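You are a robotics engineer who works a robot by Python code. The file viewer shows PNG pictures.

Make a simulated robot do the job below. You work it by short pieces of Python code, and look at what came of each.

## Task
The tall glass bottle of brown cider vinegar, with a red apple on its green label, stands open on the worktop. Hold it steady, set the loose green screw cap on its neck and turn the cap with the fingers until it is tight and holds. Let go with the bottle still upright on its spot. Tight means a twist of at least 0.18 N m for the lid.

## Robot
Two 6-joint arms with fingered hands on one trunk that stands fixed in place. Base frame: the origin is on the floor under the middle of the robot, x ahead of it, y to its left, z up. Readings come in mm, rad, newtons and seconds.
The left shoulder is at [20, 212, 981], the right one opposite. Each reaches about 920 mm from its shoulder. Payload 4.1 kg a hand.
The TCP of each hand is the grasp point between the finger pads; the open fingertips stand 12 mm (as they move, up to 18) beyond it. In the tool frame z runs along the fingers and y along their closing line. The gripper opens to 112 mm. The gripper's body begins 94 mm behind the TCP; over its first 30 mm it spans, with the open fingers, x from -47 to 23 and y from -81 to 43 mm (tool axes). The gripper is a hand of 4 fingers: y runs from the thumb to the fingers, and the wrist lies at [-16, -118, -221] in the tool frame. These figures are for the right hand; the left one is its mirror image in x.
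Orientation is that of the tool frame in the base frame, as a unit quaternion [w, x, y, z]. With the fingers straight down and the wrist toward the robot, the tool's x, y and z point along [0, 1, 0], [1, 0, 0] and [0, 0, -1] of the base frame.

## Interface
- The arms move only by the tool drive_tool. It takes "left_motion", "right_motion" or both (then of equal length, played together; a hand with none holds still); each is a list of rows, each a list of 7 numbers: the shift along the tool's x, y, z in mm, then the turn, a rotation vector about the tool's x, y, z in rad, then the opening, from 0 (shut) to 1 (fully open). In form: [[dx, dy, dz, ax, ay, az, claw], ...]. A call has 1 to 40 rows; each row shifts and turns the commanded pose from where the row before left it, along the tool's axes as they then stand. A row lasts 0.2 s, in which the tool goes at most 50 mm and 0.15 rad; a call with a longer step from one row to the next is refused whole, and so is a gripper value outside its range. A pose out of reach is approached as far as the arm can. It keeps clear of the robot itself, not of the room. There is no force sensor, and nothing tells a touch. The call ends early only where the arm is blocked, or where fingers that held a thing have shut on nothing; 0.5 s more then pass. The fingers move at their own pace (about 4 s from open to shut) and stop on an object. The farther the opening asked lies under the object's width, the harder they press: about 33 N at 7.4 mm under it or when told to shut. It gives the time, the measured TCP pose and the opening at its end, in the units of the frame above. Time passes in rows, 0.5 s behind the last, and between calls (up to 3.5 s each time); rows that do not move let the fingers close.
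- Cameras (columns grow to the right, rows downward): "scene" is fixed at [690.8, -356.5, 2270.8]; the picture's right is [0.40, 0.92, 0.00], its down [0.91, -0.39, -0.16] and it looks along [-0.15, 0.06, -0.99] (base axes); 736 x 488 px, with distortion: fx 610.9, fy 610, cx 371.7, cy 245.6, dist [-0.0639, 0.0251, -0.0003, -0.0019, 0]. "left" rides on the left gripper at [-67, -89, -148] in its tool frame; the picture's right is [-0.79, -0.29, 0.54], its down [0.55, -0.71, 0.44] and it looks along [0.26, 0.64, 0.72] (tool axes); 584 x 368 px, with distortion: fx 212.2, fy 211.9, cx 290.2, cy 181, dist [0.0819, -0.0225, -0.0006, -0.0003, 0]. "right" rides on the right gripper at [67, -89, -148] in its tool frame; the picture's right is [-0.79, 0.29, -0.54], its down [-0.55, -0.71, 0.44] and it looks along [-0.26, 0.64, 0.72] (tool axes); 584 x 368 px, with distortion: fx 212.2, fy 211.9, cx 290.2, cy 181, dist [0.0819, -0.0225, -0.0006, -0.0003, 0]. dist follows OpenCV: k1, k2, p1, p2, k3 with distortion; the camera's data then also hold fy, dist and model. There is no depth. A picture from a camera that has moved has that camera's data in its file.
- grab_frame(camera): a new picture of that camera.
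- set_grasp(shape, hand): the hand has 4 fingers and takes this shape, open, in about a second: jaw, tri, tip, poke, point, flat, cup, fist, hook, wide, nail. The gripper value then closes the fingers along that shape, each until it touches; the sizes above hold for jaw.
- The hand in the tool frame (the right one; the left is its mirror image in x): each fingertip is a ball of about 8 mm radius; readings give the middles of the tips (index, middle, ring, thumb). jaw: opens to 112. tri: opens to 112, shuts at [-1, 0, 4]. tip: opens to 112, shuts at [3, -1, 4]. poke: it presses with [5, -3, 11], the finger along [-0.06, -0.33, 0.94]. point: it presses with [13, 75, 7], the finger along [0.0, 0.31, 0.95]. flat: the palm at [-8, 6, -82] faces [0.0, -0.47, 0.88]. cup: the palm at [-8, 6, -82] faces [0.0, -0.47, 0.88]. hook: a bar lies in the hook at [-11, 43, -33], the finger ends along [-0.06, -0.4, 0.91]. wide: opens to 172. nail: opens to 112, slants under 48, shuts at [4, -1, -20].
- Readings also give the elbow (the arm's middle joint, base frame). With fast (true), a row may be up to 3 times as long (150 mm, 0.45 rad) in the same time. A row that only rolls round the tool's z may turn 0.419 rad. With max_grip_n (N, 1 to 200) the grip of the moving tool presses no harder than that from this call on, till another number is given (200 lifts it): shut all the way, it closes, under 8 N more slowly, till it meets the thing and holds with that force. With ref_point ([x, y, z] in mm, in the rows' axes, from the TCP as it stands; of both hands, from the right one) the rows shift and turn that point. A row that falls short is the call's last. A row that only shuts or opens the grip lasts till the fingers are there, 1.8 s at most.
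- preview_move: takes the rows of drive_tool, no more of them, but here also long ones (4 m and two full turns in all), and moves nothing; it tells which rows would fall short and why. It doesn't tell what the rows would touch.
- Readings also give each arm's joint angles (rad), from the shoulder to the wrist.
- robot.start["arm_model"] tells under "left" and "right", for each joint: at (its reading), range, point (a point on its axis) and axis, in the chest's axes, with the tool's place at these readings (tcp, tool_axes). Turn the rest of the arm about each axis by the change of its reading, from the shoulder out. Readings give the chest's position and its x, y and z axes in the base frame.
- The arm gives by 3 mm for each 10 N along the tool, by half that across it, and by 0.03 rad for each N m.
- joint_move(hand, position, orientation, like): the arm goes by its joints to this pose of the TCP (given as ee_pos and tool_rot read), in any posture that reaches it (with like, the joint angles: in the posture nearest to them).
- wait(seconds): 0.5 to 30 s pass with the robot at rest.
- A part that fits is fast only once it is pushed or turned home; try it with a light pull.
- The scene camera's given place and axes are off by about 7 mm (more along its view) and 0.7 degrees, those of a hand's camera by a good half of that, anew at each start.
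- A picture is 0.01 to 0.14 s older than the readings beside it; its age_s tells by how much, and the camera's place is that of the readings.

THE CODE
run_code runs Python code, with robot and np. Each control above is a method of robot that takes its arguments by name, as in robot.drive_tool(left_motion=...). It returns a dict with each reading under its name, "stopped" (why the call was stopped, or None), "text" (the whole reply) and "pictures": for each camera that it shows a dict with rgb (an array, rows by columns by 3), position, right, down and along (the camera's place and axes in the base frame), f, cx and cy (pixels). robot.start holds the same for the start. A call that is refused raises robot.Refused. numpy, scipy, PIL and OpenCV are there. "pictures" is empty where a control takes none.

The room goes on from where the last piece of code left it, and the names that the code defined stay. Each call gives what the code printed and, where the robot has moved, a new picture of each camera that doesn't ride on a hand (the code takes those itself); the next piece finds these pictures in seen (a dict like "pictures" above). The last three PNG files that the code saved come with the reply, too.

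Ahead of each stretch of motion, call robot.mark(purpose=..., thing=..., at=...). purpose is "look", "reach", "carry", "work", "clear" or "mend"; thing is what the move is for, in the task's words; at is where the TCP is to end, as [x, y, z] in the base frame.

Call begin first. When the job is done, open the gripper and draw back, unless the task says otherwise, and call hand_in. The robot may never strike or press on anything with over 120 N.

Request:
begin()

```text
The code runs in /workdir/runs/start0.
time_s: 0.0
left_ee_pos: [318.4, -46.7, 1254.5]
left_tool_rot: [0.001, 0.855, 0.518, 0.001]
left_gripper_width: 111.7
left_shape: jaw
left_fingertips: [[-11.6, 62.4, 3.3], [11.1, 64.1, 4.4], [33.9, 63.6, 0.3], [-0.1, -63.8, 2.1]]
left_joint angles: [-1.182, 0.206, 0.0, 1.452, -0.543, 1.302, 0.696]
left_elbow: [63.4, 237.6, 1351.1]
right_ee_pos: [306.5, -348.5, 1262.1]
right_tool_rot: [0.0, 0.855, 0.518, 0.0]
right_gripper_width: 111.6
right_shape: jaw
right_fingertips: [[11.8, 63.5, 4.1], [-11.2, 64.0, 3.6], [-33.8, 64.1, 1.0], [0.0, -64.0, 2.1]]
right_joint angles: [-0.656, -0.288, 0.0, 1.658, -0.848, 1.609, 0.922]
right_elbow: [-36.5, -379.6, 1311.8]
chest position: [-0.5, -0.0, 980.9]
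chest axes: [[1.0, 0.0, 0.0], [0.0, 1.0, 0.0], [0.0, 0.0, 1.0]]
at 0 s; pictures: scene
```

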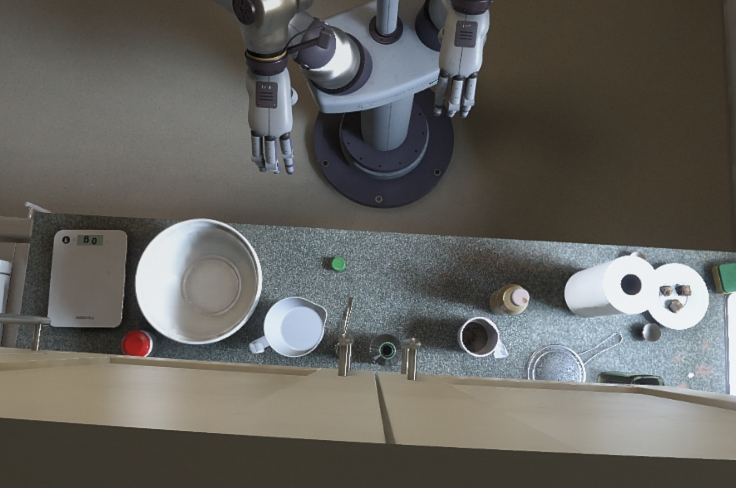

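```python
import numpy as np, cv2, json
from PIL import Image
print({k:(v if k not in('pictures',) else None) for k,v in robot.start.items()})
pics={}
for c in ['scene','left','right']:
    r=robot.grab_frame(camera=c)
    p=r['pictures'][c]
    pics[c]=p
    print(c,{k:v for k,v in p.items() if k!='rgb'})
    Image.fromarray(p['rgb']).resize((p['rgb'].shape[1]*2,p['rgb'].shape[0]*2),Image.LANCZOS).save(f'{c}0.png')
```

```text
{'stopped': None, 'text': 'time_s: 0.0\nleft_ee_pos: [318.4, -46.7, 1254.5]\nleft_tool_rot: [0.001, 0.855, 0.518, 0.001]\nleft_gripper_width: 111.7\nleft_shape: jaw\nleft_fingertips: [[-11.6, 62.4, 3.3], [11.1, 64.1, 4.4], [33.9, 63.6, 0.3], [-0.1, -63.8, 2.1]]\nleft_joint angles: [-1.182, 0.206, 0.0, 1.452, -0.543, 1.302, 0.696]\nleft_elbow: [63.4, 237.6, 1351.1]\nright_ee_pos: [306.5, -348.5, 1262.1]\nright_tool_rot: [0.0, 0.855, 0.518, 0.0]\nright_gripper_width: 111.6\nright_shape: jaw\nright_fingertips: [[11.8, 63.5, 4.1], [-11.2, 64.0, 3.6], [-33.8, 64.1, 1.0], [0.0, -64.0, 2.1]]\nright_joint angles: [-0.656, -0.288, 0.0, 1.658, -0.848, 1.609, 0.922]\nright_elbow: [-36.5, -379.6, 1311.8]\nchest position: [-0.5, -0.0, 980.9]\nchest axes: [[1.0, 0.0, 0.0], [0.0, 1.0, 0.0], [0.0, 0.0, 1.0]]', 'time_s': 0.0, 'left_ee_pos': [318.4, -46.7, 1254.5], 'left_tool_rot': [0.001, 0.855, 0.518, 0.001], 'left_gripper_width': 111.7, 'left_shape': 'jaw', 'left_fingertips': [[-11.6, 62.4, 3.3], [11.1, 64.1, 4.4], [33.9, 63.6, 0.3], [-0.1, -63.8, 2.1]], 'left_joint angles': [-1.182, 0.206, 0.0, 1.452, -0.543, 1.302, 0.696], 'left_elbow': [63.4, 237.6, 1351.1], 'right_ee_pos': [306.5, -348.5, 1262.1], 'right_tool_rot': [0.0, 0.855, 0.518, 0.0], 'right_gripper_width': 111.6, 'right_shape': 'jaw', 'right_fingertips': [[11.8, 63.5, 4.1], [-11.2, 64.0, 3.6], [-33.8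, 64.1, 1.0], [0.0, -64.0, 2.1]], 'right_joint angles': [-0.656, -0.288, 0.0, 1.658, -0.848, 1.609, 0.922], 'right_elbow': [-36.5, -379.6, 1311.8], 'chest position': [-0.5, -0.0, 980.9], 'chest axes': [[1.0, 0.0, 0.0], [0.0, 1.0, 0.0], [0.0, 0.0, 1.0]], 'pictures': None, 'arm_model': {'left': {'at': [-1.18106, 0.20612, 0.0, 1.45211, -0.54245, 1.30289, 0.69621], 'range': [[-2.25147, 2.25147], [-1.46608, 2.05949], [0.0, 0.0], [0.03491, 2.56563], [-2.86234, 2.86234], [-2.00713, 2.00713], [-3.00197, 3.00197]], 'point': [[20.0, 156.6, -151.4], [20.0, 211.9, 0.0], [28.7, 229.5, 109.9], [62.4, 237.2, 370.7], [97.6, 166.4, 426.7], [220.5, 23.1, 495.6], [257.9, 3.6, 439.6]], 'axis': [[0.0, 0.3429, 0.9394], [0.925, 0.3569, -0.1303], [0.0, 0.0, 0.0], [0.925, 0.3569, -0.1303], [-0.3784, 0.8956, -0.234], [0.8094, 0.4428, 0.3859], [-0.5333, 0.2789, 0.7987]], 'slides': [False, False, False, False, False, False, False], 'tcp': [317.6, -46.3, 274.2], 'tool_axes': [[0.4632, 0.8863, -0.0002], [0.8863, -0.4632, 0.0], [-0.0001, -0.0002, -1.0]]}, 'right': {'at': [-0.65677, -0.2885, 0.0, 1.65754, -0.8484, 1.60832, 0.92188], 'range': [[-2.25147, 2.25147], [-1.46608, 2.05949], [0.0, 0.0], [0.03491, 2.56563], [-2.86234, 2.86234], [-2.00713, 2.00713], [-3.00197, 3.00197]], 'point': [[20.0, -156.6, -151.4], [20.0, -211.9, 0.0], [-5.2, -266.8, 93.9], [-36.3, -378.6, 330.0], [27.7, -350.7, 397.3], [193.6, -308.4, 502.4], [231.0, -327.9, 446.5]], 'axis': [[0.0, 0.3429, -0.9394], [-0.6106, 0.744, 0.2716], [0.0, 0.0, 0.0], [-0.6106, 0.744, 0.2716], [0.7759, 0.4931, 0.3934], [-0.2845, 0.8302, -0.4795], [0.5335, -0.2784, -0.7987]], 'slides': [False, False, False, False, False, False, False], 'tcp': [306.0, -348.5, 281.0], 'tool_axes': [[0.4627, 0.8865, 0.0], [0.8866, -0.4626, 0.0], [0.0, 0.0, -1.0]]}}}
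scene {'position': array([ 690.8, -356.5, 2270.8]), 'right': array([0.398 , 0.9174, 0.    ]), 'down': array([ 0.9058, -0.393 , -0.1586]), 'along': array([-0.1455,  0.0631, -0.9873]), 'f': 610.9, 'cx': 371.7, 'cy': 245.6, 'fy': 610.0, 'dist': array([-0.0639,  0.0251, -0.0003, -0.0019,  0.    ]), 'model': 'radial', 'age_s': 0.099}
left {'position': array([ 207.1,  -63.6, 1403. ]), 'right': array([-0.6214, -0.5701, -0.5375]), 'down': array([-0.3731,  0.8184, -0.437 ]), 'along': array([ 0.689 , -0.071 , -0.7212]), 'f': 212.2, 'cx': 290.2, 'cy': 181.0, 'fy': 211.9, 'dist': array([ 0.0819, -0.0225, -0.0006, -0.0003,  0.    ]), 'model': 'radial', 'age_s': 0.024}
right {'position': array([ 259. , -248.4, 1408.6]), 'right': array([-0.1127, -0.8346,  0.5392]), 'down': array([-0.886 , -0.1613, -0.4348]), 'along': array([ 0.4498, -0.5268, -0.7213]), 'f': 212.2, 'cx': 290.2, 'cy': 181.0, 'fy': 211.9, 'dist': array([ 0.0819, -0.0225, -0.0006, -0.0003,  0.    ]), 'model': 'radial', 'age_s': 0.029}
at 0 s; pictures: scene0.png, left0.png, right0.png
```

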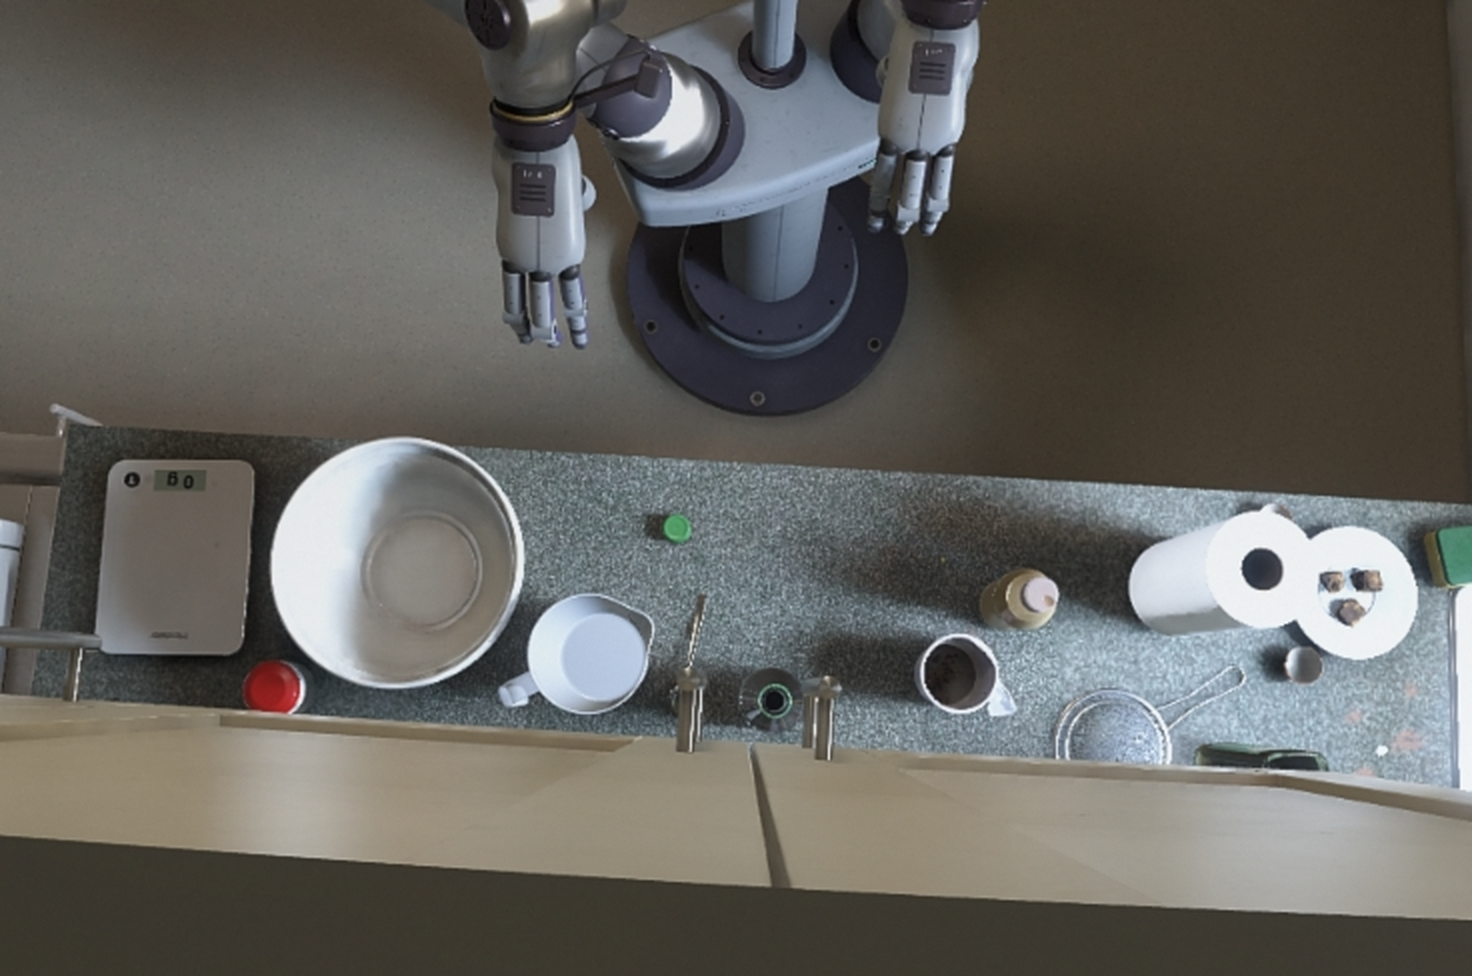

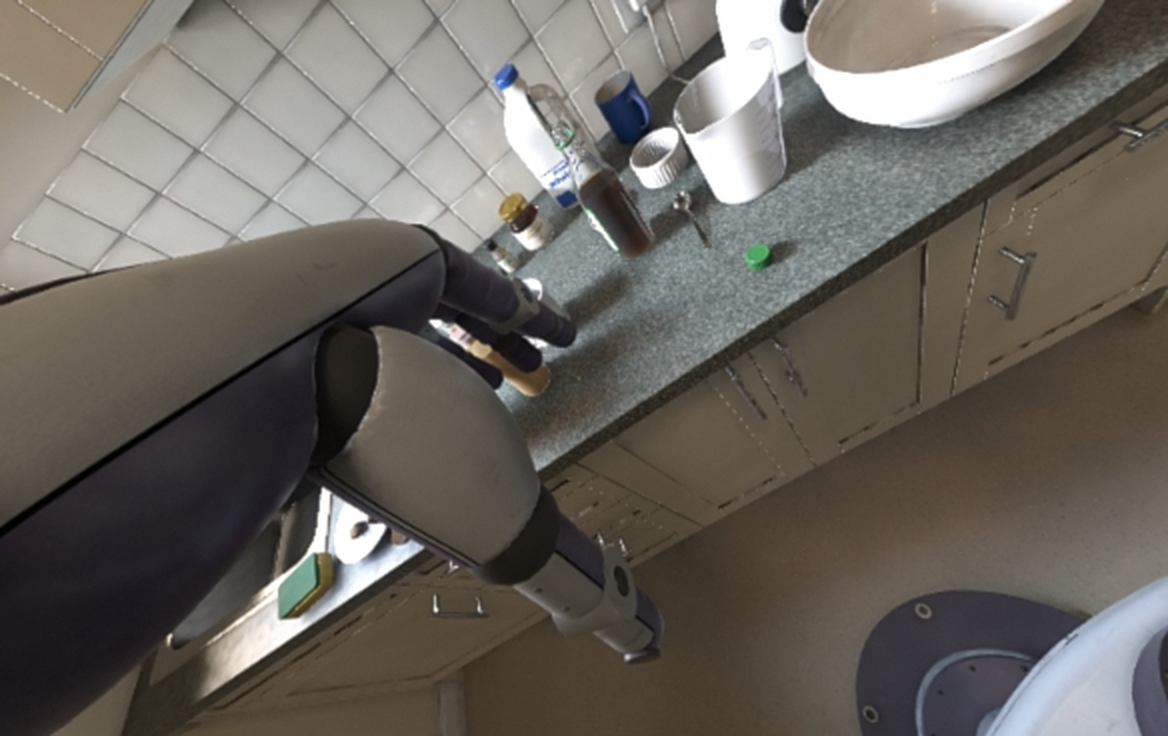

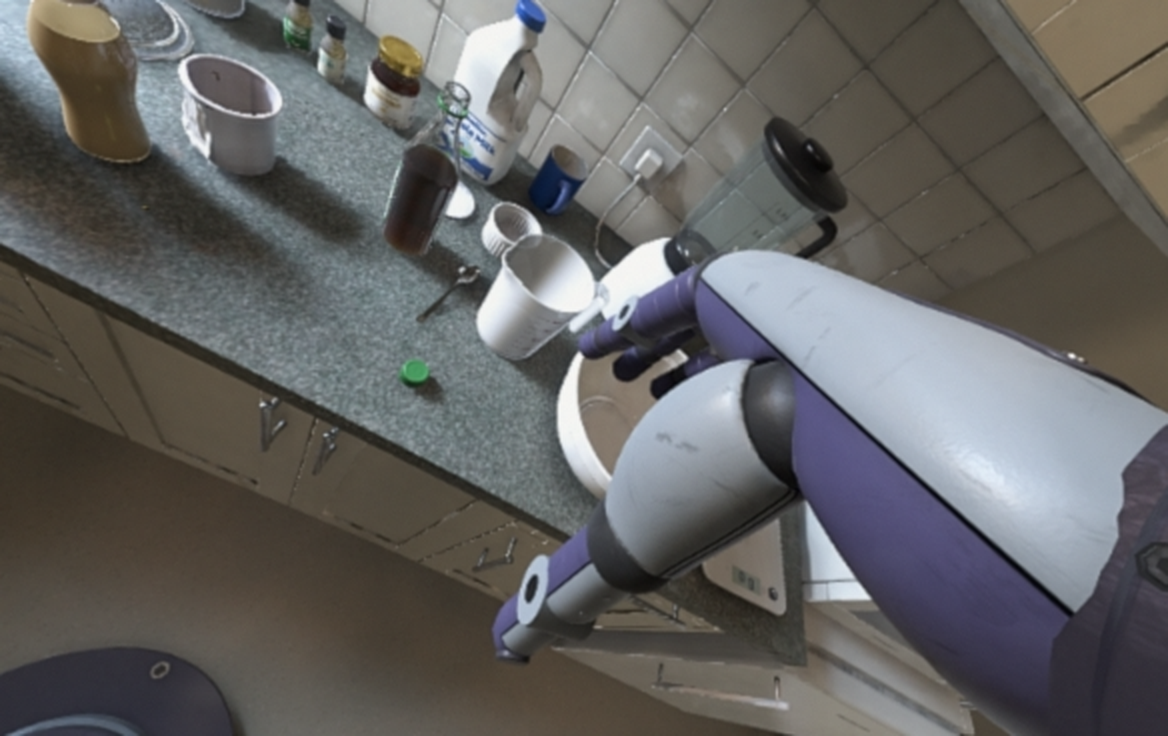

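```python
def ray(p,u,v):
    K=np.array([[p['f'],0,p['cx']],[0,p['fy'],p['cy']],[0,0,1]])
    x,y=cv2.undistortPointsIter(np.array([[[u,v]]],float),K,np.array(p['dist']),None,None,(3,100,1e-9))[0,0]
    d=x*np.array(p['right'])+y*np.array(p['down'])+np.array(p['along'])
    return np.array(p['position'],float),d/np.linalg.norm(d)
def proj(p,P):
    P=np.atleast_2d(P).astype(float)
    R=np.array([p['right'],p['down'],p['along']])
    Q=(P-p['position'])@R.T
    K=np.array([[p['f'],0,p['cx']],[0,p['fy'],p['cy']],[0,0,1]])
    return cv2.projectPoints(Q.reshape(-1,1,3),np.zeros(3),np.zeros(3),K,np.array(p['dist']))[0].reshape(-1,2)
def tri(obs):
    A=np.zeros((3,3));b=np.zeros(3)
    for p,u,v in obs:
        o,d=ray(p,u,v);M=np.eye(3)-np.outer(d,d);A+=M;b+=M@o
    X=np.linalg.solve(A,b)
    return X,[np.round(proj(p,X)[0]-[u,v],1) for p,u,v in obs]
def onz(p,u,v,z):
    o,d=ray(p,u,v);return o+d*(z-o[2])/d[2]
def crop(p,u0,v0,u1,v1,s=8,name='c.png',pts=None,step=10):
    im=p['rgb'] if isinstance(p,dict) else p
    c=cv2.resize(im[v0:v1,u0:u1],None,fx=s,fy=s,interpolation=cv2.INTER_CUBIC).copy()
    for u in range((u0//step+1)*step,u1,step):
        x=int((u-u0+.5)*s);cv2.line(c,(x,0),(x,8),(255,255,0),1);cv2.putText(c,str(u),(x-14,22),0,0.4,(255,255,0),1)
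    for v in range((v0//step+1)*step,v1,step):
        y=int((v-v0+.5)*s);cv2.line(c,(0,y),(8,y),(255,255,0),1);cv2.putText(c,str(v),(10,y+4),0,0.4,(255,255,0),1)
    if pts is not None:
        for u,v in pts:
            cv2.circle(c,(int((u-u0+.5)*s),int((v-v0+.5)*s)),1,(255,0,0),-1)
    if name: Image.fromarray(c).save(name)
    return c
crop(pics['scene'],310,240,440,390,7,'a.png')
crop(pics['left'],240,20,400,150,7,'b.png')
crop(pics['right'],170,20,290,210,6,'c.png')
```

```text
at 0 s; pictures: a.png, b.png, c.png
```

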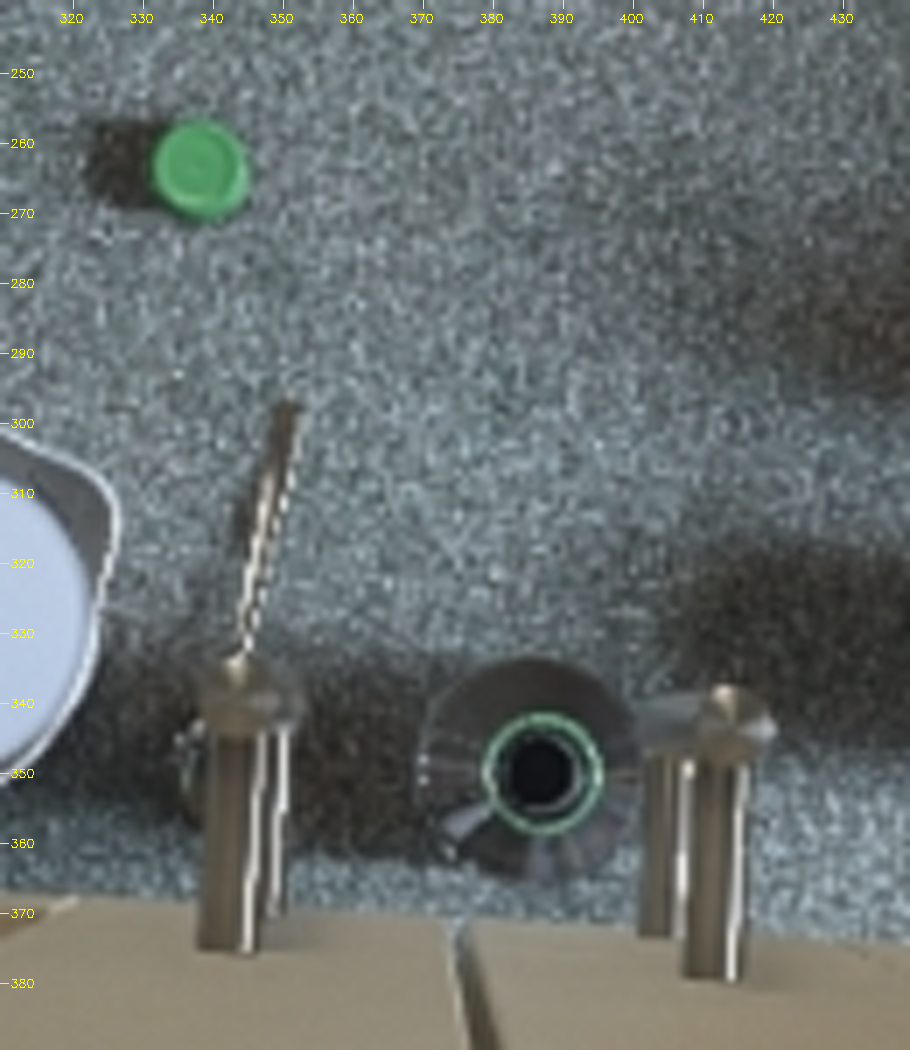

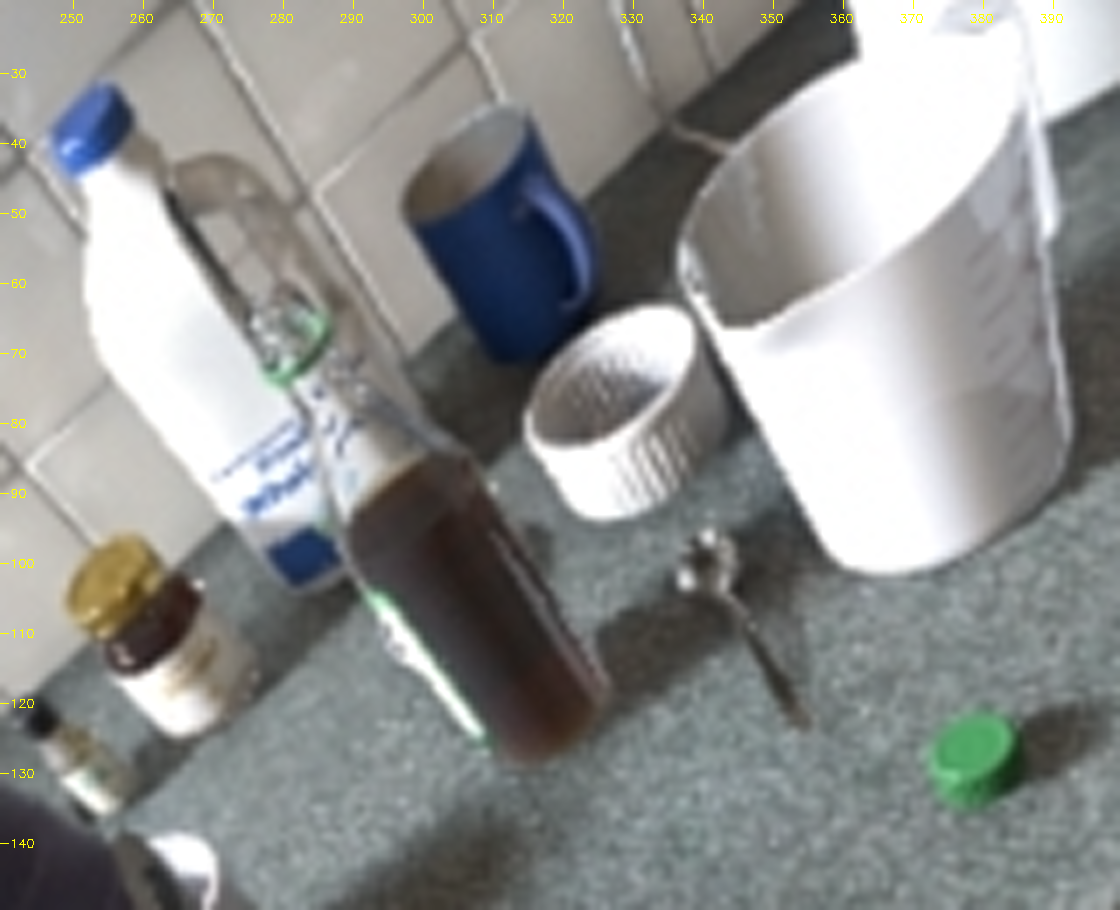

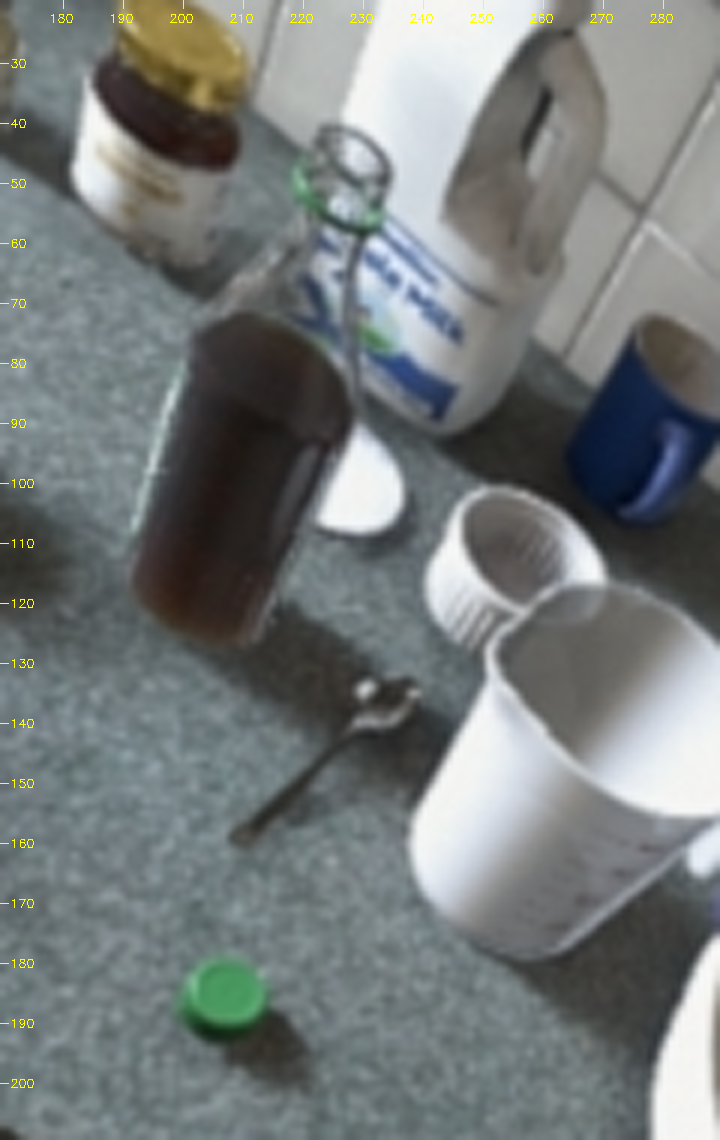

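```python
S,L,Rr=pics['scene'],pics['left'],pics['right']
def T3(n,s,l,r):
    obs=[(p,*q) for p,q in zip((S,L,Rr),(s,l,r)) if q is not None]
    X,e=tri(obs);print(n,X.round(1),e)
    if len(obs)==3:
        for i,j in((0,1),(0,2),(1,2)): print('    ',i,j,tri([obs[i],obs[j]])[0].round(1))
    return X
cap=T3('cap',(338,263),(378.8,126.5),(207.2,184.6))
ring=T3('ring',(387.2,350),(281.7,68.8),(226,51.5))
mouth=T3('mouth',(387.3,350),(279.5,65.3),(228,46))
T3('spoon',(351,297),(354.5,123),(209,159.5))
T3('milkcap',None,(252.5,36.5),(266,6))
T3('mug',None,(306.5,43),(284.5,80.5))
T3('ramekin',None,(327,73.5),(257.5,111))
T3('jug spout',(326.5,312),(345,66.5),(251,129))
crop(S,220,200,560,420,4,'a.png',step=20)
crop(L,0,0,200,140,6,'b.png')
crop(Rr,420,0,584,160,6,'c.png')
```

```text
cap [ 501.6 -352.9  935.7] [array([1. , 0.2]), array([ 1.3, -0.4]), array([ 0.1, -0.4])]
     0 1 [ 502.  -352.7  936.7]
     0 2 [ 500.4 -353.9  935.2]
     1 2 [ 504.1 -353.2  932.5]
ring [ 714.3 -332.5 1132.6] [array([ 1.5, -0. ]), array([2.1, 0.4]), array([ 0.6, -2.3])]
     0 1 [ 714.8 -332.2 1136.9]
     0 2 [ 713.6 -333.9 1127.7]
     1 2 [ 716.3 -331.6 1131.8]
mouth [ 714.2 -332.6 1143.9] [array([1.5, 0. ]), array([1.9, 0.2]), array([ 0.4, -1.9])]
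     0 1 [ 714.6 -332.3 1147.3]
     0 2 [ 713.4 -334.  1140.3]
     1 2 [ 718.3 -332.5 1142. ]
spoon [ 581.1 -355.6  924.2] [array([1.3, 0.2]), array([ 1.7, -0.3]), array([ 0.1, -0.9])]
     0 1 [ 581.8 -355.1  926.6]
     0 2 [ 579.7 -357.1  921.8]
     1 2 [ 584.8 -356.   920.1]
milkcap [ 945.7 -429.  1156.2] [array([1.4, 1. ]), array([ 0.4, -2.5])]
mug [ 908.5 -569.2 1012.3] [array([0.7, 0.4]), array([ 0.1, -1. ])]
ramekin [ 758.1 -476.4  974.2] [array([0.4, 0.2]), array([ 0. , -0.5])]
jug spout [ 598.8 -413.2 1061. ] [array([ 0.3, -0.2]), array([1.4, 0.9]), array([ 0.7, -1.7])]
     0 1 [ 599.9 -412.8 1065. ]
     0 2 [ 598.5 -414.1 1055.1]
     1 2 [ 592.3 -408.4 1067.1]
at 0 s; pictures: a.png, b.png, c.png
```

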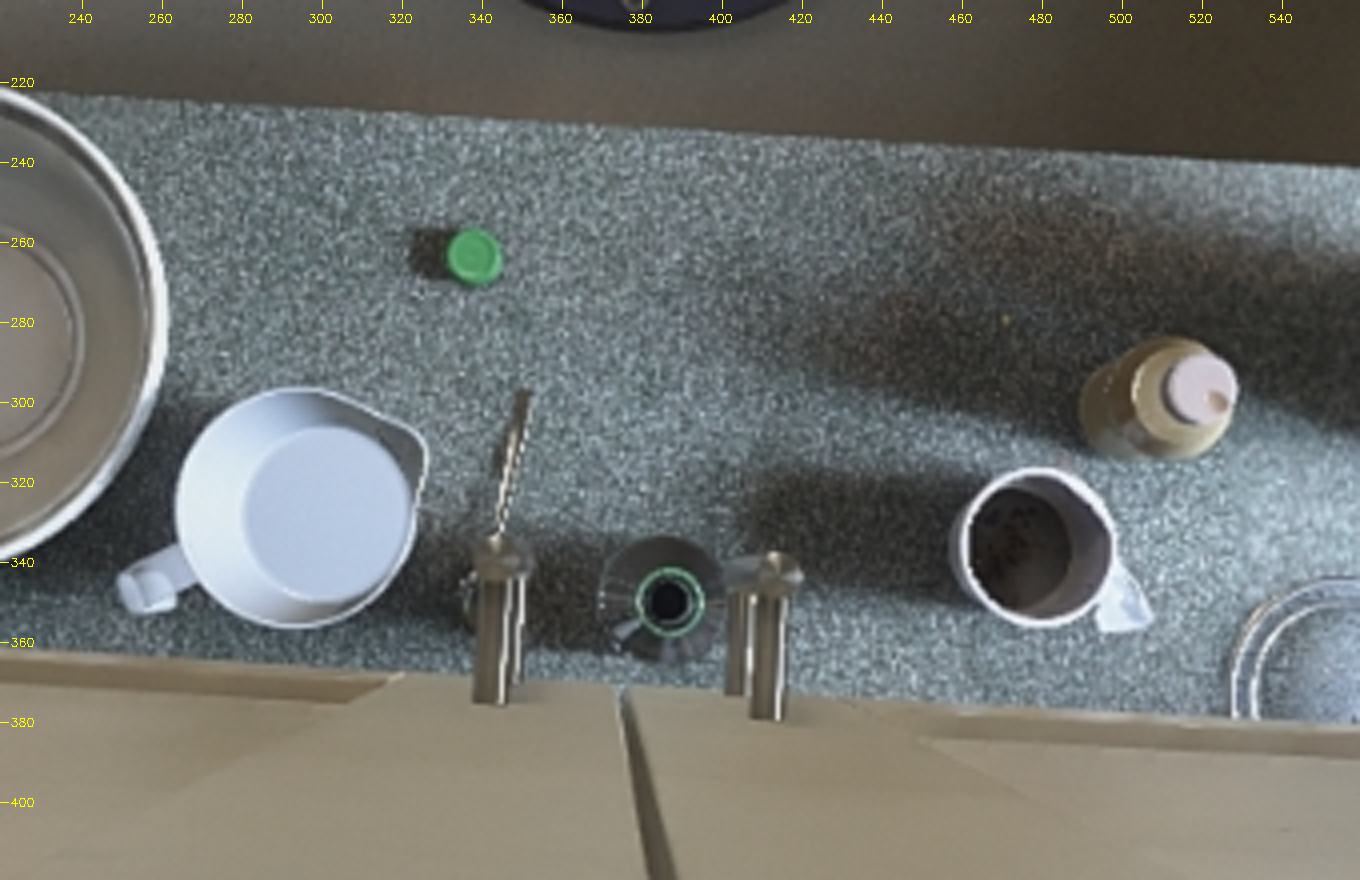

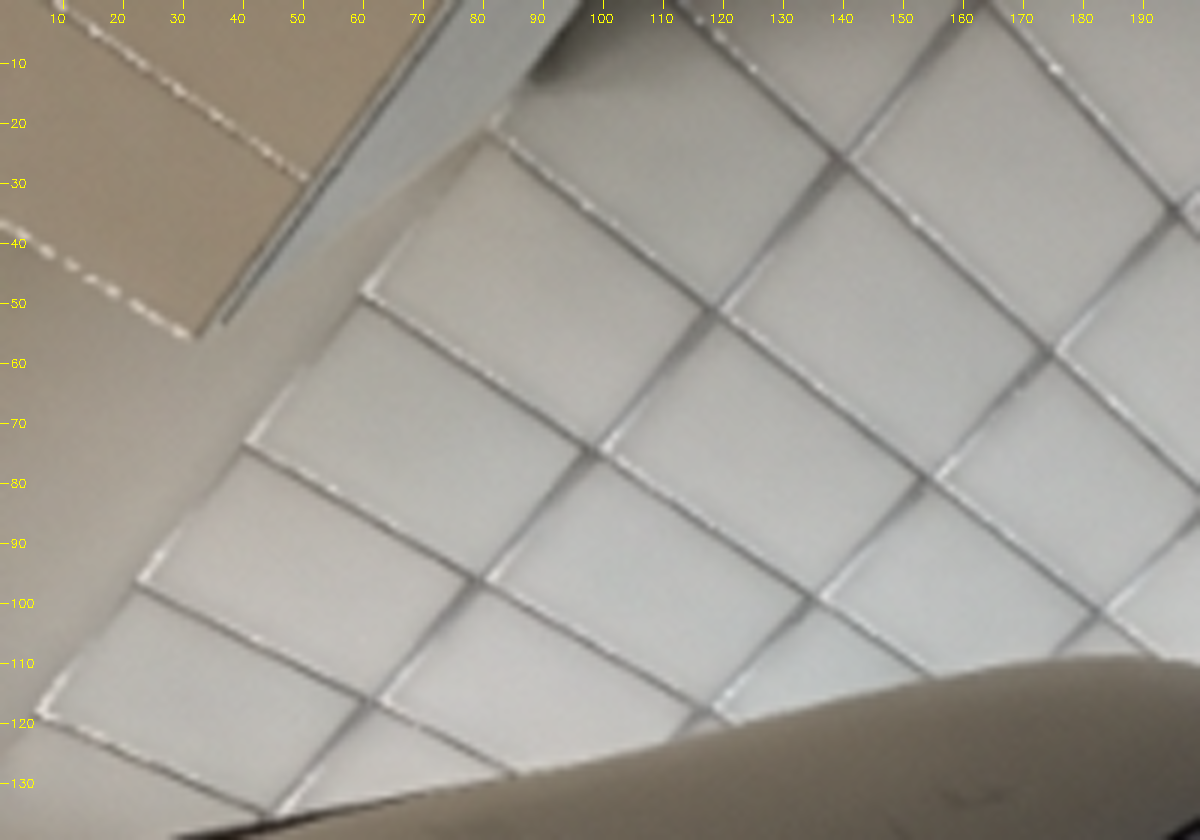

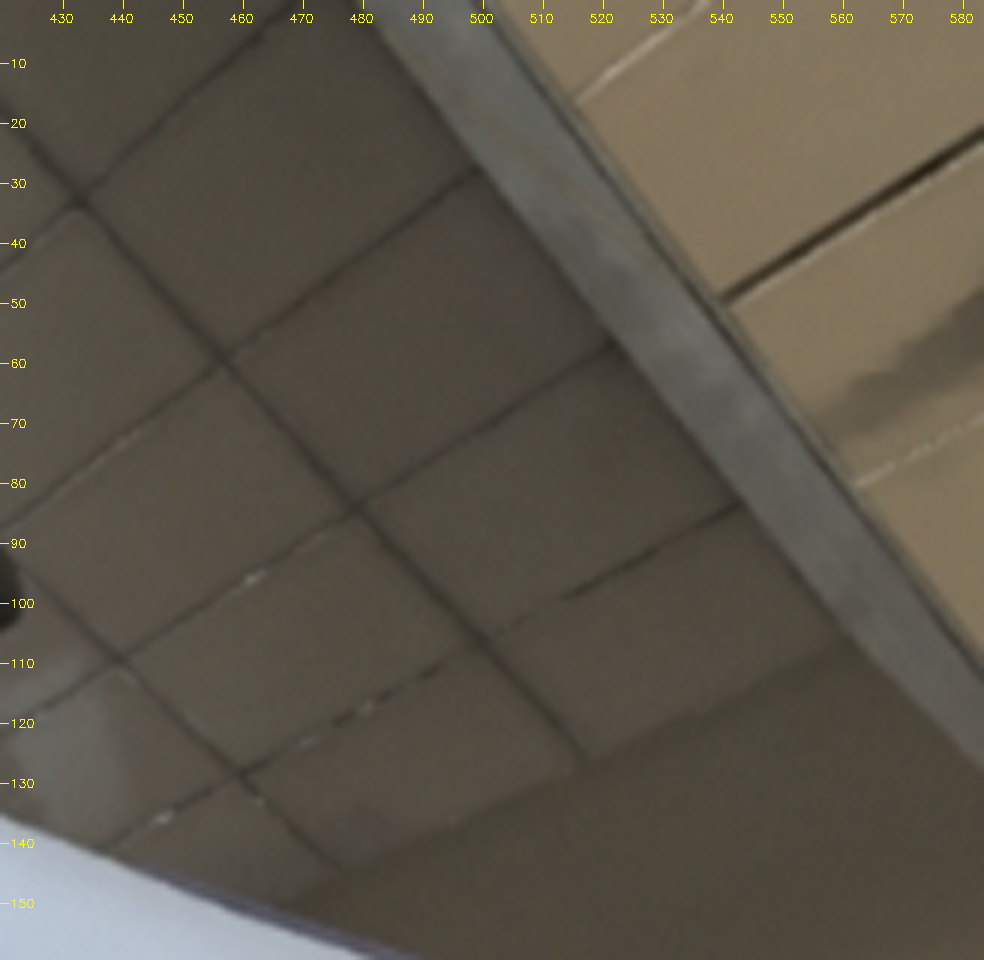

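```python
def plane(p,a,b):
    o,d1=ray(p,*a);_,d2=ray(p,*b);n=np.cross(d1,d2);return o,n/np.linalg.norm(n)
o,n=plane(S,(240,363.5),(550,379))
for p,q in((L,(33,56)),(L,(73,0)),(Rr,(504,0)),(Rr,(583,108))):
    oo,d=ray(p,*q);t=(o-oo)@n/(d@n);print('cab',(oo+t*d).round())
e1=onz(S,240,223,920);e2=onz(S,550,241,920);print('edge',e1,e2)
ev=(e2-e1)/np.linalg.norm(e2-e1);en=np.array([ev[1],-ev[0],0]);print(ev,en,np.degrees(np.arctan2(en[1],en[0])))
for n_,q,z in[('jug',(294,326),1060),('jugL',(263,326),1060),('cup',(479,336),1020),('cupL',(457,336),1020),('mustard base',(505,302),920),('mustard top',(520,296),1100),('bowl',(199,281),1040),('bowlR',(262,281),1040),('botL',(369.5,349),1060),('botR',(401.5,349),1060),('ringL',(378.7,350),1132),('ringR',(395.7,350),1132),('capL',(331.4,263),936),('capR',(344.7,263),936)]:
    P=onz(S,*q,z);print(n_,P.round(1),'depth',(P@en).round(),'along',(P@ev).round())
print('bottle',ring@en,ring@ev,'edge',e1@en)
print(T3('cup',(479,336),None,(115.5,43)))
```

```text
cab [ 902.  -10. 1457.]
cab [ 840. -135. 1458.]
cab [ 596. -628. 1451.]
cab [ 487. -848. 1451.]
edge [ 325.96072772 -522.26568823  920.        ] [642.34945309 103.38090554 920.        ]
[4.51277375e-01 8.92383735e-01 3.24311795e-16] [ 0.89238374 -0.45127737  0.        ] -26.82566858073922
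jug [ 598.8 -483.3 1060. ] depth 753.0 along -161.0
jugL [ 574.6 -539.5 1060. ] depth 756.0 along -222.0
cup [ 764.5 -150.5 1020. ] depth 750.0 along 211.0
cupL [ 746.4 -191.6 1020. ] depth 753.0 along 166.0
mustard base [725.7 -49.5 920. ] depth 670.0 along 283.0
mustard top [ 722.3  -58.8 1100. ] depth 671.0 along 274.0
bowl [ 436.9 -628.3 1040. ] depth 673.0 along -364.0
bowlR [ 487.8 -510.5 1040. ] depth 666.0 along -235.0
botL [ 699.1 -364.7 1060. ] depth 788.0 along -10.0
botR [ 724.1 -307.3 1060. ] depth 785.0 along 53.0
ringL [ 707.  -349.4 1132. ] depth 789.0 along 7.0
ringR [ 719.5 -320.7 1132. ] depth 787.0 along 38.0
capL [ 494.4 -368.1  936. ] depth 607.0 along -105.0
capR [ 506.1 -341.2  936. ] depth 606.0 along -76.0
bottle 787.456708789803 25.648456360562566 edge 526.568740563908
cup [ 765.6 -146.1  999.4] [array([ 0.4, -0.2]), array([0.6, 0.3])]
[ 765.6152837  -146.13221789  999.43388023]
at 0 s; pictures: none, as the robot has not moved
```

```python
from scipy.spatial.transform import Rotation as Ro, Slerp
from scipy.optimize import least_squares
AM=robot.start['arm_model'];CH=np.array([0,0,981.])
def fk(h,q,allp=False):
    m=AM[h];R=np.eye(3);t=np.zeros(3);pts=[]
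    for i in range(7):
        p=np.array(m['point'][i]);a=np.array(m['axis'][i])
        pts.append(R@p+t+CH)
        if np.linalg.norm(a)>0:
            Ri=Ro.from_rotvec(a/np.linalg.norm(a)*(q[i]-m['at'][i])).as_matrix()
            t=t+R@(p-Ri@p);R=R@Ri
    P=R@np.array(m['tcp'])+t+CH;M=R@np.array(m['tool_axes']).T
    return (P,M,np.array(pts)) if allp else (P,M)
IDX=[0,1,3,4,5,6]
def ik(h,P,M,q0=None):
    m=AM[h];q0=np.array(m['at'] if q0 is None else q0,float);rg=np.array(m['range'])[IDX]
    def f(x):
        q=np.zeros(7);q[IDX]=x;p,R=fk(h,q)
        return np.r_[p-P,300*Ro.from_matrix(R@M.T).as_rotvec()]
    s=least_squares(f,np.clip(q0[IDX],rg[:,0]+1e-4,rg[:,1]-1e-4),bounds=(rg[:,0],rg[:,1]),max_nfev=60)
    q=np.zeros(7);q[IDX]=s.x;return q,np.linalg.norm(s.fun)
def q2M(q): return Ro.from_quat([q[1],q[2],q[3],q[0]]).as_matrix()
def Rz(a): return Ro.from_euler('z',a,degrees=True).as_matrix()
def Ry(a): return Ro.from_euler('y',a,degrees=True).as_matrix()
def Rx(a): return Ro.from_euler('x',a,degrees=True).as_matrix()
D0=np.array([[0,1,0],[1,0,0],[0,0,-1.]]).T
np.set_printoptions(suppress=True,precision=3,linewidth=160)
for e in (0.035,0.1,0.2,0.3,0.4,0.5,0.6,0.8):
    q=np.array(AM['right']['at']);q[3]=e;pts=fk('right',q,True)[2];print(e,np.linalg.norm(pts[5]-pts[1]).round(1),end='; ')
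print()
def Mtilt(h,az,th,ph=0):
    # az: heading (deg) of the wrist->TCP line; th>0: tool x up
    M=D0@Ry(th)
    if th!=0 and np.sign(M[2,0])!=np.sign(th): M=D0@Ry(-th)
    M=Ry(-ph)@M
    w=M@np.array([-16 if h=='right' else 16,-118,-221.])
    a0=np.degrees(np.arctan2(-w[1],-w[0]))
    return Rz(az-a0)@M
B=np.array([715,-332.5,1140.])
for th in (-55,-45,-35,35,45,60,75):
    print('th',th);q=None
    for az in range(60,-81,-10):
        M=Mtilt('right',az,th);w=B+M@np.array([-16,-118,-221.]);d=np.linalg.norm(w-[20,-212,981])
        if d>672: continue
        q,e=ik('right',B,M,q);print('  ',az,round(d),q[IDX].round(2),round(e,1))
```

```text
0.035 658.1; 0.1 661.5; 0.2 665.3; 0.3 667.6; 0.4 668.1; 0.5 667.1; 0.6 664.4; 0.8 654.1; 
th -55
   40 664 [ 0.34  0.8   0.55 -2.43 -1.31  0.65] 0.0
   30 636 [ 0.3   0.6   0.98 -2.41 -0.96  0.6 ] 0.0
   20 613 [ 0.25  0.51  1.19 -2.42 -0.69  0.66] 0.0
   10 595 [ 0.19  0.47  1.3  -2.51 -0.47  0.83] 0.0
   0 584 [ 0.15  0.46  1.29 -2.86 -0.33  1.26] 0.3
   -10 580 [ 0.14  0.42  1.42 -2.86 -0.13  1.33] 31.5
   -20 584 [-0.12  0.48  1.48 -1.5   0.45  0.15] 0.0
   -30 595 [-0.17  0.55  1.41 -1.53  0.65  0.27] 0.0
   -40 613 [-0.22  0.63  1.28 -1.51  0.85  0.31] 0.0
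   -50 637 [-0.26  0.75  1.08 -1.46  1.04  0.31] 0.0
   -60 665 [-0.28  0.95  0.72 -1.4   1.25  0.21] 0.0
th -45
   30 661 [ 0.05  0.86  0.15  0.33  1.4  -1.81] 2.4
   20 641 [ 0.    0.92  0.03  0.17  1.38 -1.63] 12.3
   10 625 [-0.06  0.94  0.03  0.    1.32 -1.45] 24.3
   0 616 [-0.11  0.96  0.03 -0.19  1.26 -1.25] 32.0
   -10 613 [-0.17  1.    0.03 -0.4   1.23 -1.03] 34.6
   -20 616 [-0.21  1.04  0.03 -0.6   1.22 -0.81] 32.2
   -30 626 [-0.24  1.09  0.03 -0.78  1.23 -0.6 ] 24.8
   -40 641 [-0.26  1.13  0.03 -0.95  1.27 -0.41] 12.9
   -50 662 [-0.28  1.14  0.09 -1.09  1.31 -0.21] 0.0
th -35
   20 668 [-0.03  0.85  0.21  0.07  1.32 -1.42] 6.6
   10 655 [-0.08  0.94  0.03 -0.08  1.36 -1.24] 1.5
   0 647 [-0.13  0.97  0.03 -0.24  1.32 -1.05] 7.8
   -10 644 [-0.17  1.    0.03 -0.42  1.29 -0.85] 10.0
   -20 647 [-0.2   1.03  0.03 -0.59  1.29 -0.65] 8.0
   -30 655 [-0.23  1.07  0.03 -0.74  1.3  -0.45] 2.0
   -40 668 [-0.25  0.98  0.33 -0.92  1.24 -0.14] 0.0
th 35
   30 665 [0.04 0.86 0.22 0.02 1.25 0.37] 3.8
   20 645 [-0.    0.95  0.03 -0.14  1.32  0.55] 9.3
   10 631 [-0.05  0.96  0.03 -0.31  1.31  0.74] 21.0
   0 621 [-0.1   0.99  0.03 -0.49  1.32  0.95] 28.4
   -10 618 [-0.15  1.02  0.03 -0.66  1.35  1.15] 31.0
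   -20 622 [-0.19  1.06  0.03 -0.82  1.39  1.35] 28.6
   -30 631 [-0.23  1.1   0.03 -0.96  1.45  1.54] 21.4
   -40 646 [-0.25  1.13  0.03 -1.07  1.52  1.72] 9.8
   -50 666 [-0.27  1.11  0.17 -1.16  1.58  1.94] 0.0
th 45
   40 667 [0.13 0.88 0.16 0.28 1.28 0.29] 7.1
   30 640 [0.09 0.94 0.03 0.13 1.3  0.47] 13.0
   20 617 [ 0.03  0.95  0.03 -0.05  1.26  0.65] 31.1
   10 600 [-0.03  0.96  0.03 -0.25  1.25  0.85] 45.1
   0 589 [-0.09  0.99  0.03 -0.46  1.25  1.08] 54.1
   -10 585 [-0.15  1.03  0.03 -0.67  1.28  1.31] 57.3
   -20 589 [-0.2   1.07  0.03 -0.86  1.33  1.53] 54.3
   -30 600 [-0.23  1.12  0.03 -1.02  1.4   1.73] 45.5
   -40 618 [-0.26  1.17  0.03 -1.15  1.48  1.91] 31.6
   -50 641 [-0.28  1.21  0.03 -1.25  1.56  2.07] 13.7
   -60 668 [-0.29  1.15  0.23 -1.31  1.63  2.31] 0.0
th 60
   40 637 [0.21 0.71 0.61 0.58 0.98 0.21] 0.0
   30 605 [0.16 0.56 0.94 0.49 0.65 0.29] 0.0
   20 577 [0.08 0.47 1.2  0.24 0.35 0.59] 0.0
   10 556 [ 0.2   0.41  1.55 -2.16 -0.04  3.  ] 8.8
   0 543 [ 0.11  0.39  1.64 -2.05  0.23  3.  ] 7.7
   -10 538 [ 0.02  0.4   1.67 -1.93  0.48  3.  ] 8.4
   -20 543 [-0.08  0.44  1.65 -1.81  0.71  3.  ] 10.6
   -30 557 [-0.15  0.52  1.56 -1.7   0.94  3.  ] 13.3
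   -40 578 [-0.22  0.61  1.43 -1.6   1.15  3.  ] 14.8
   -50 606 [-0.26  0.74  1.24 -1.53  1.34  3.  ] 13.0
   -60 638 [-0.28  0.87  1.02 -1.5   1.52  3.  ] 5.2
th 75
   50 651 [0.33 0.89 0.31 0.91 1.21 0.18] 0.0
   40 611 [0.3  0.67 0.8  0.97 0.87 0.02] 0.0
   30 575 [ 0.26  0.55  1.05  1.03  0.59 -0.06] 0.0
   20 544 [ 0.21  0.47  1.23  1.14  0.33 -0.14] 0.0
   10 520 [ 0.18  0.43  1.33  1.5   0.11 -0.46] 0.0
   0 505 [ 0.02  0.42  1.46  0.93 -0.26  0.18] 0.0
   -10 500 [-0.05  0.43  1.46  1.12 -0.49  0.05] 0.0
   -20 505 [-0.12  0.48  1.42  1.22 -0.73  0.01] 0.0
   -30 521 [-0.18  0.55  1.34  1.3  -0.94 -0.02] 0.0
   -40 545 [-0.23  0.64  1.21  1.37 -1.15 -0.05] 0.0
   -50 576 [-0.26  0.76  1.02  1.42 -1.34 -0.1 ] 0.0
   -60 613 [-0.28  0.9   0.75  1.45 -1.51 -0.2 ] 0.0
   -70 652 [-0.29  1.15  0.23  1.42 -1.65 -0.43] 0.0
at 0 s; pictures: none, as the robot has not moved
```

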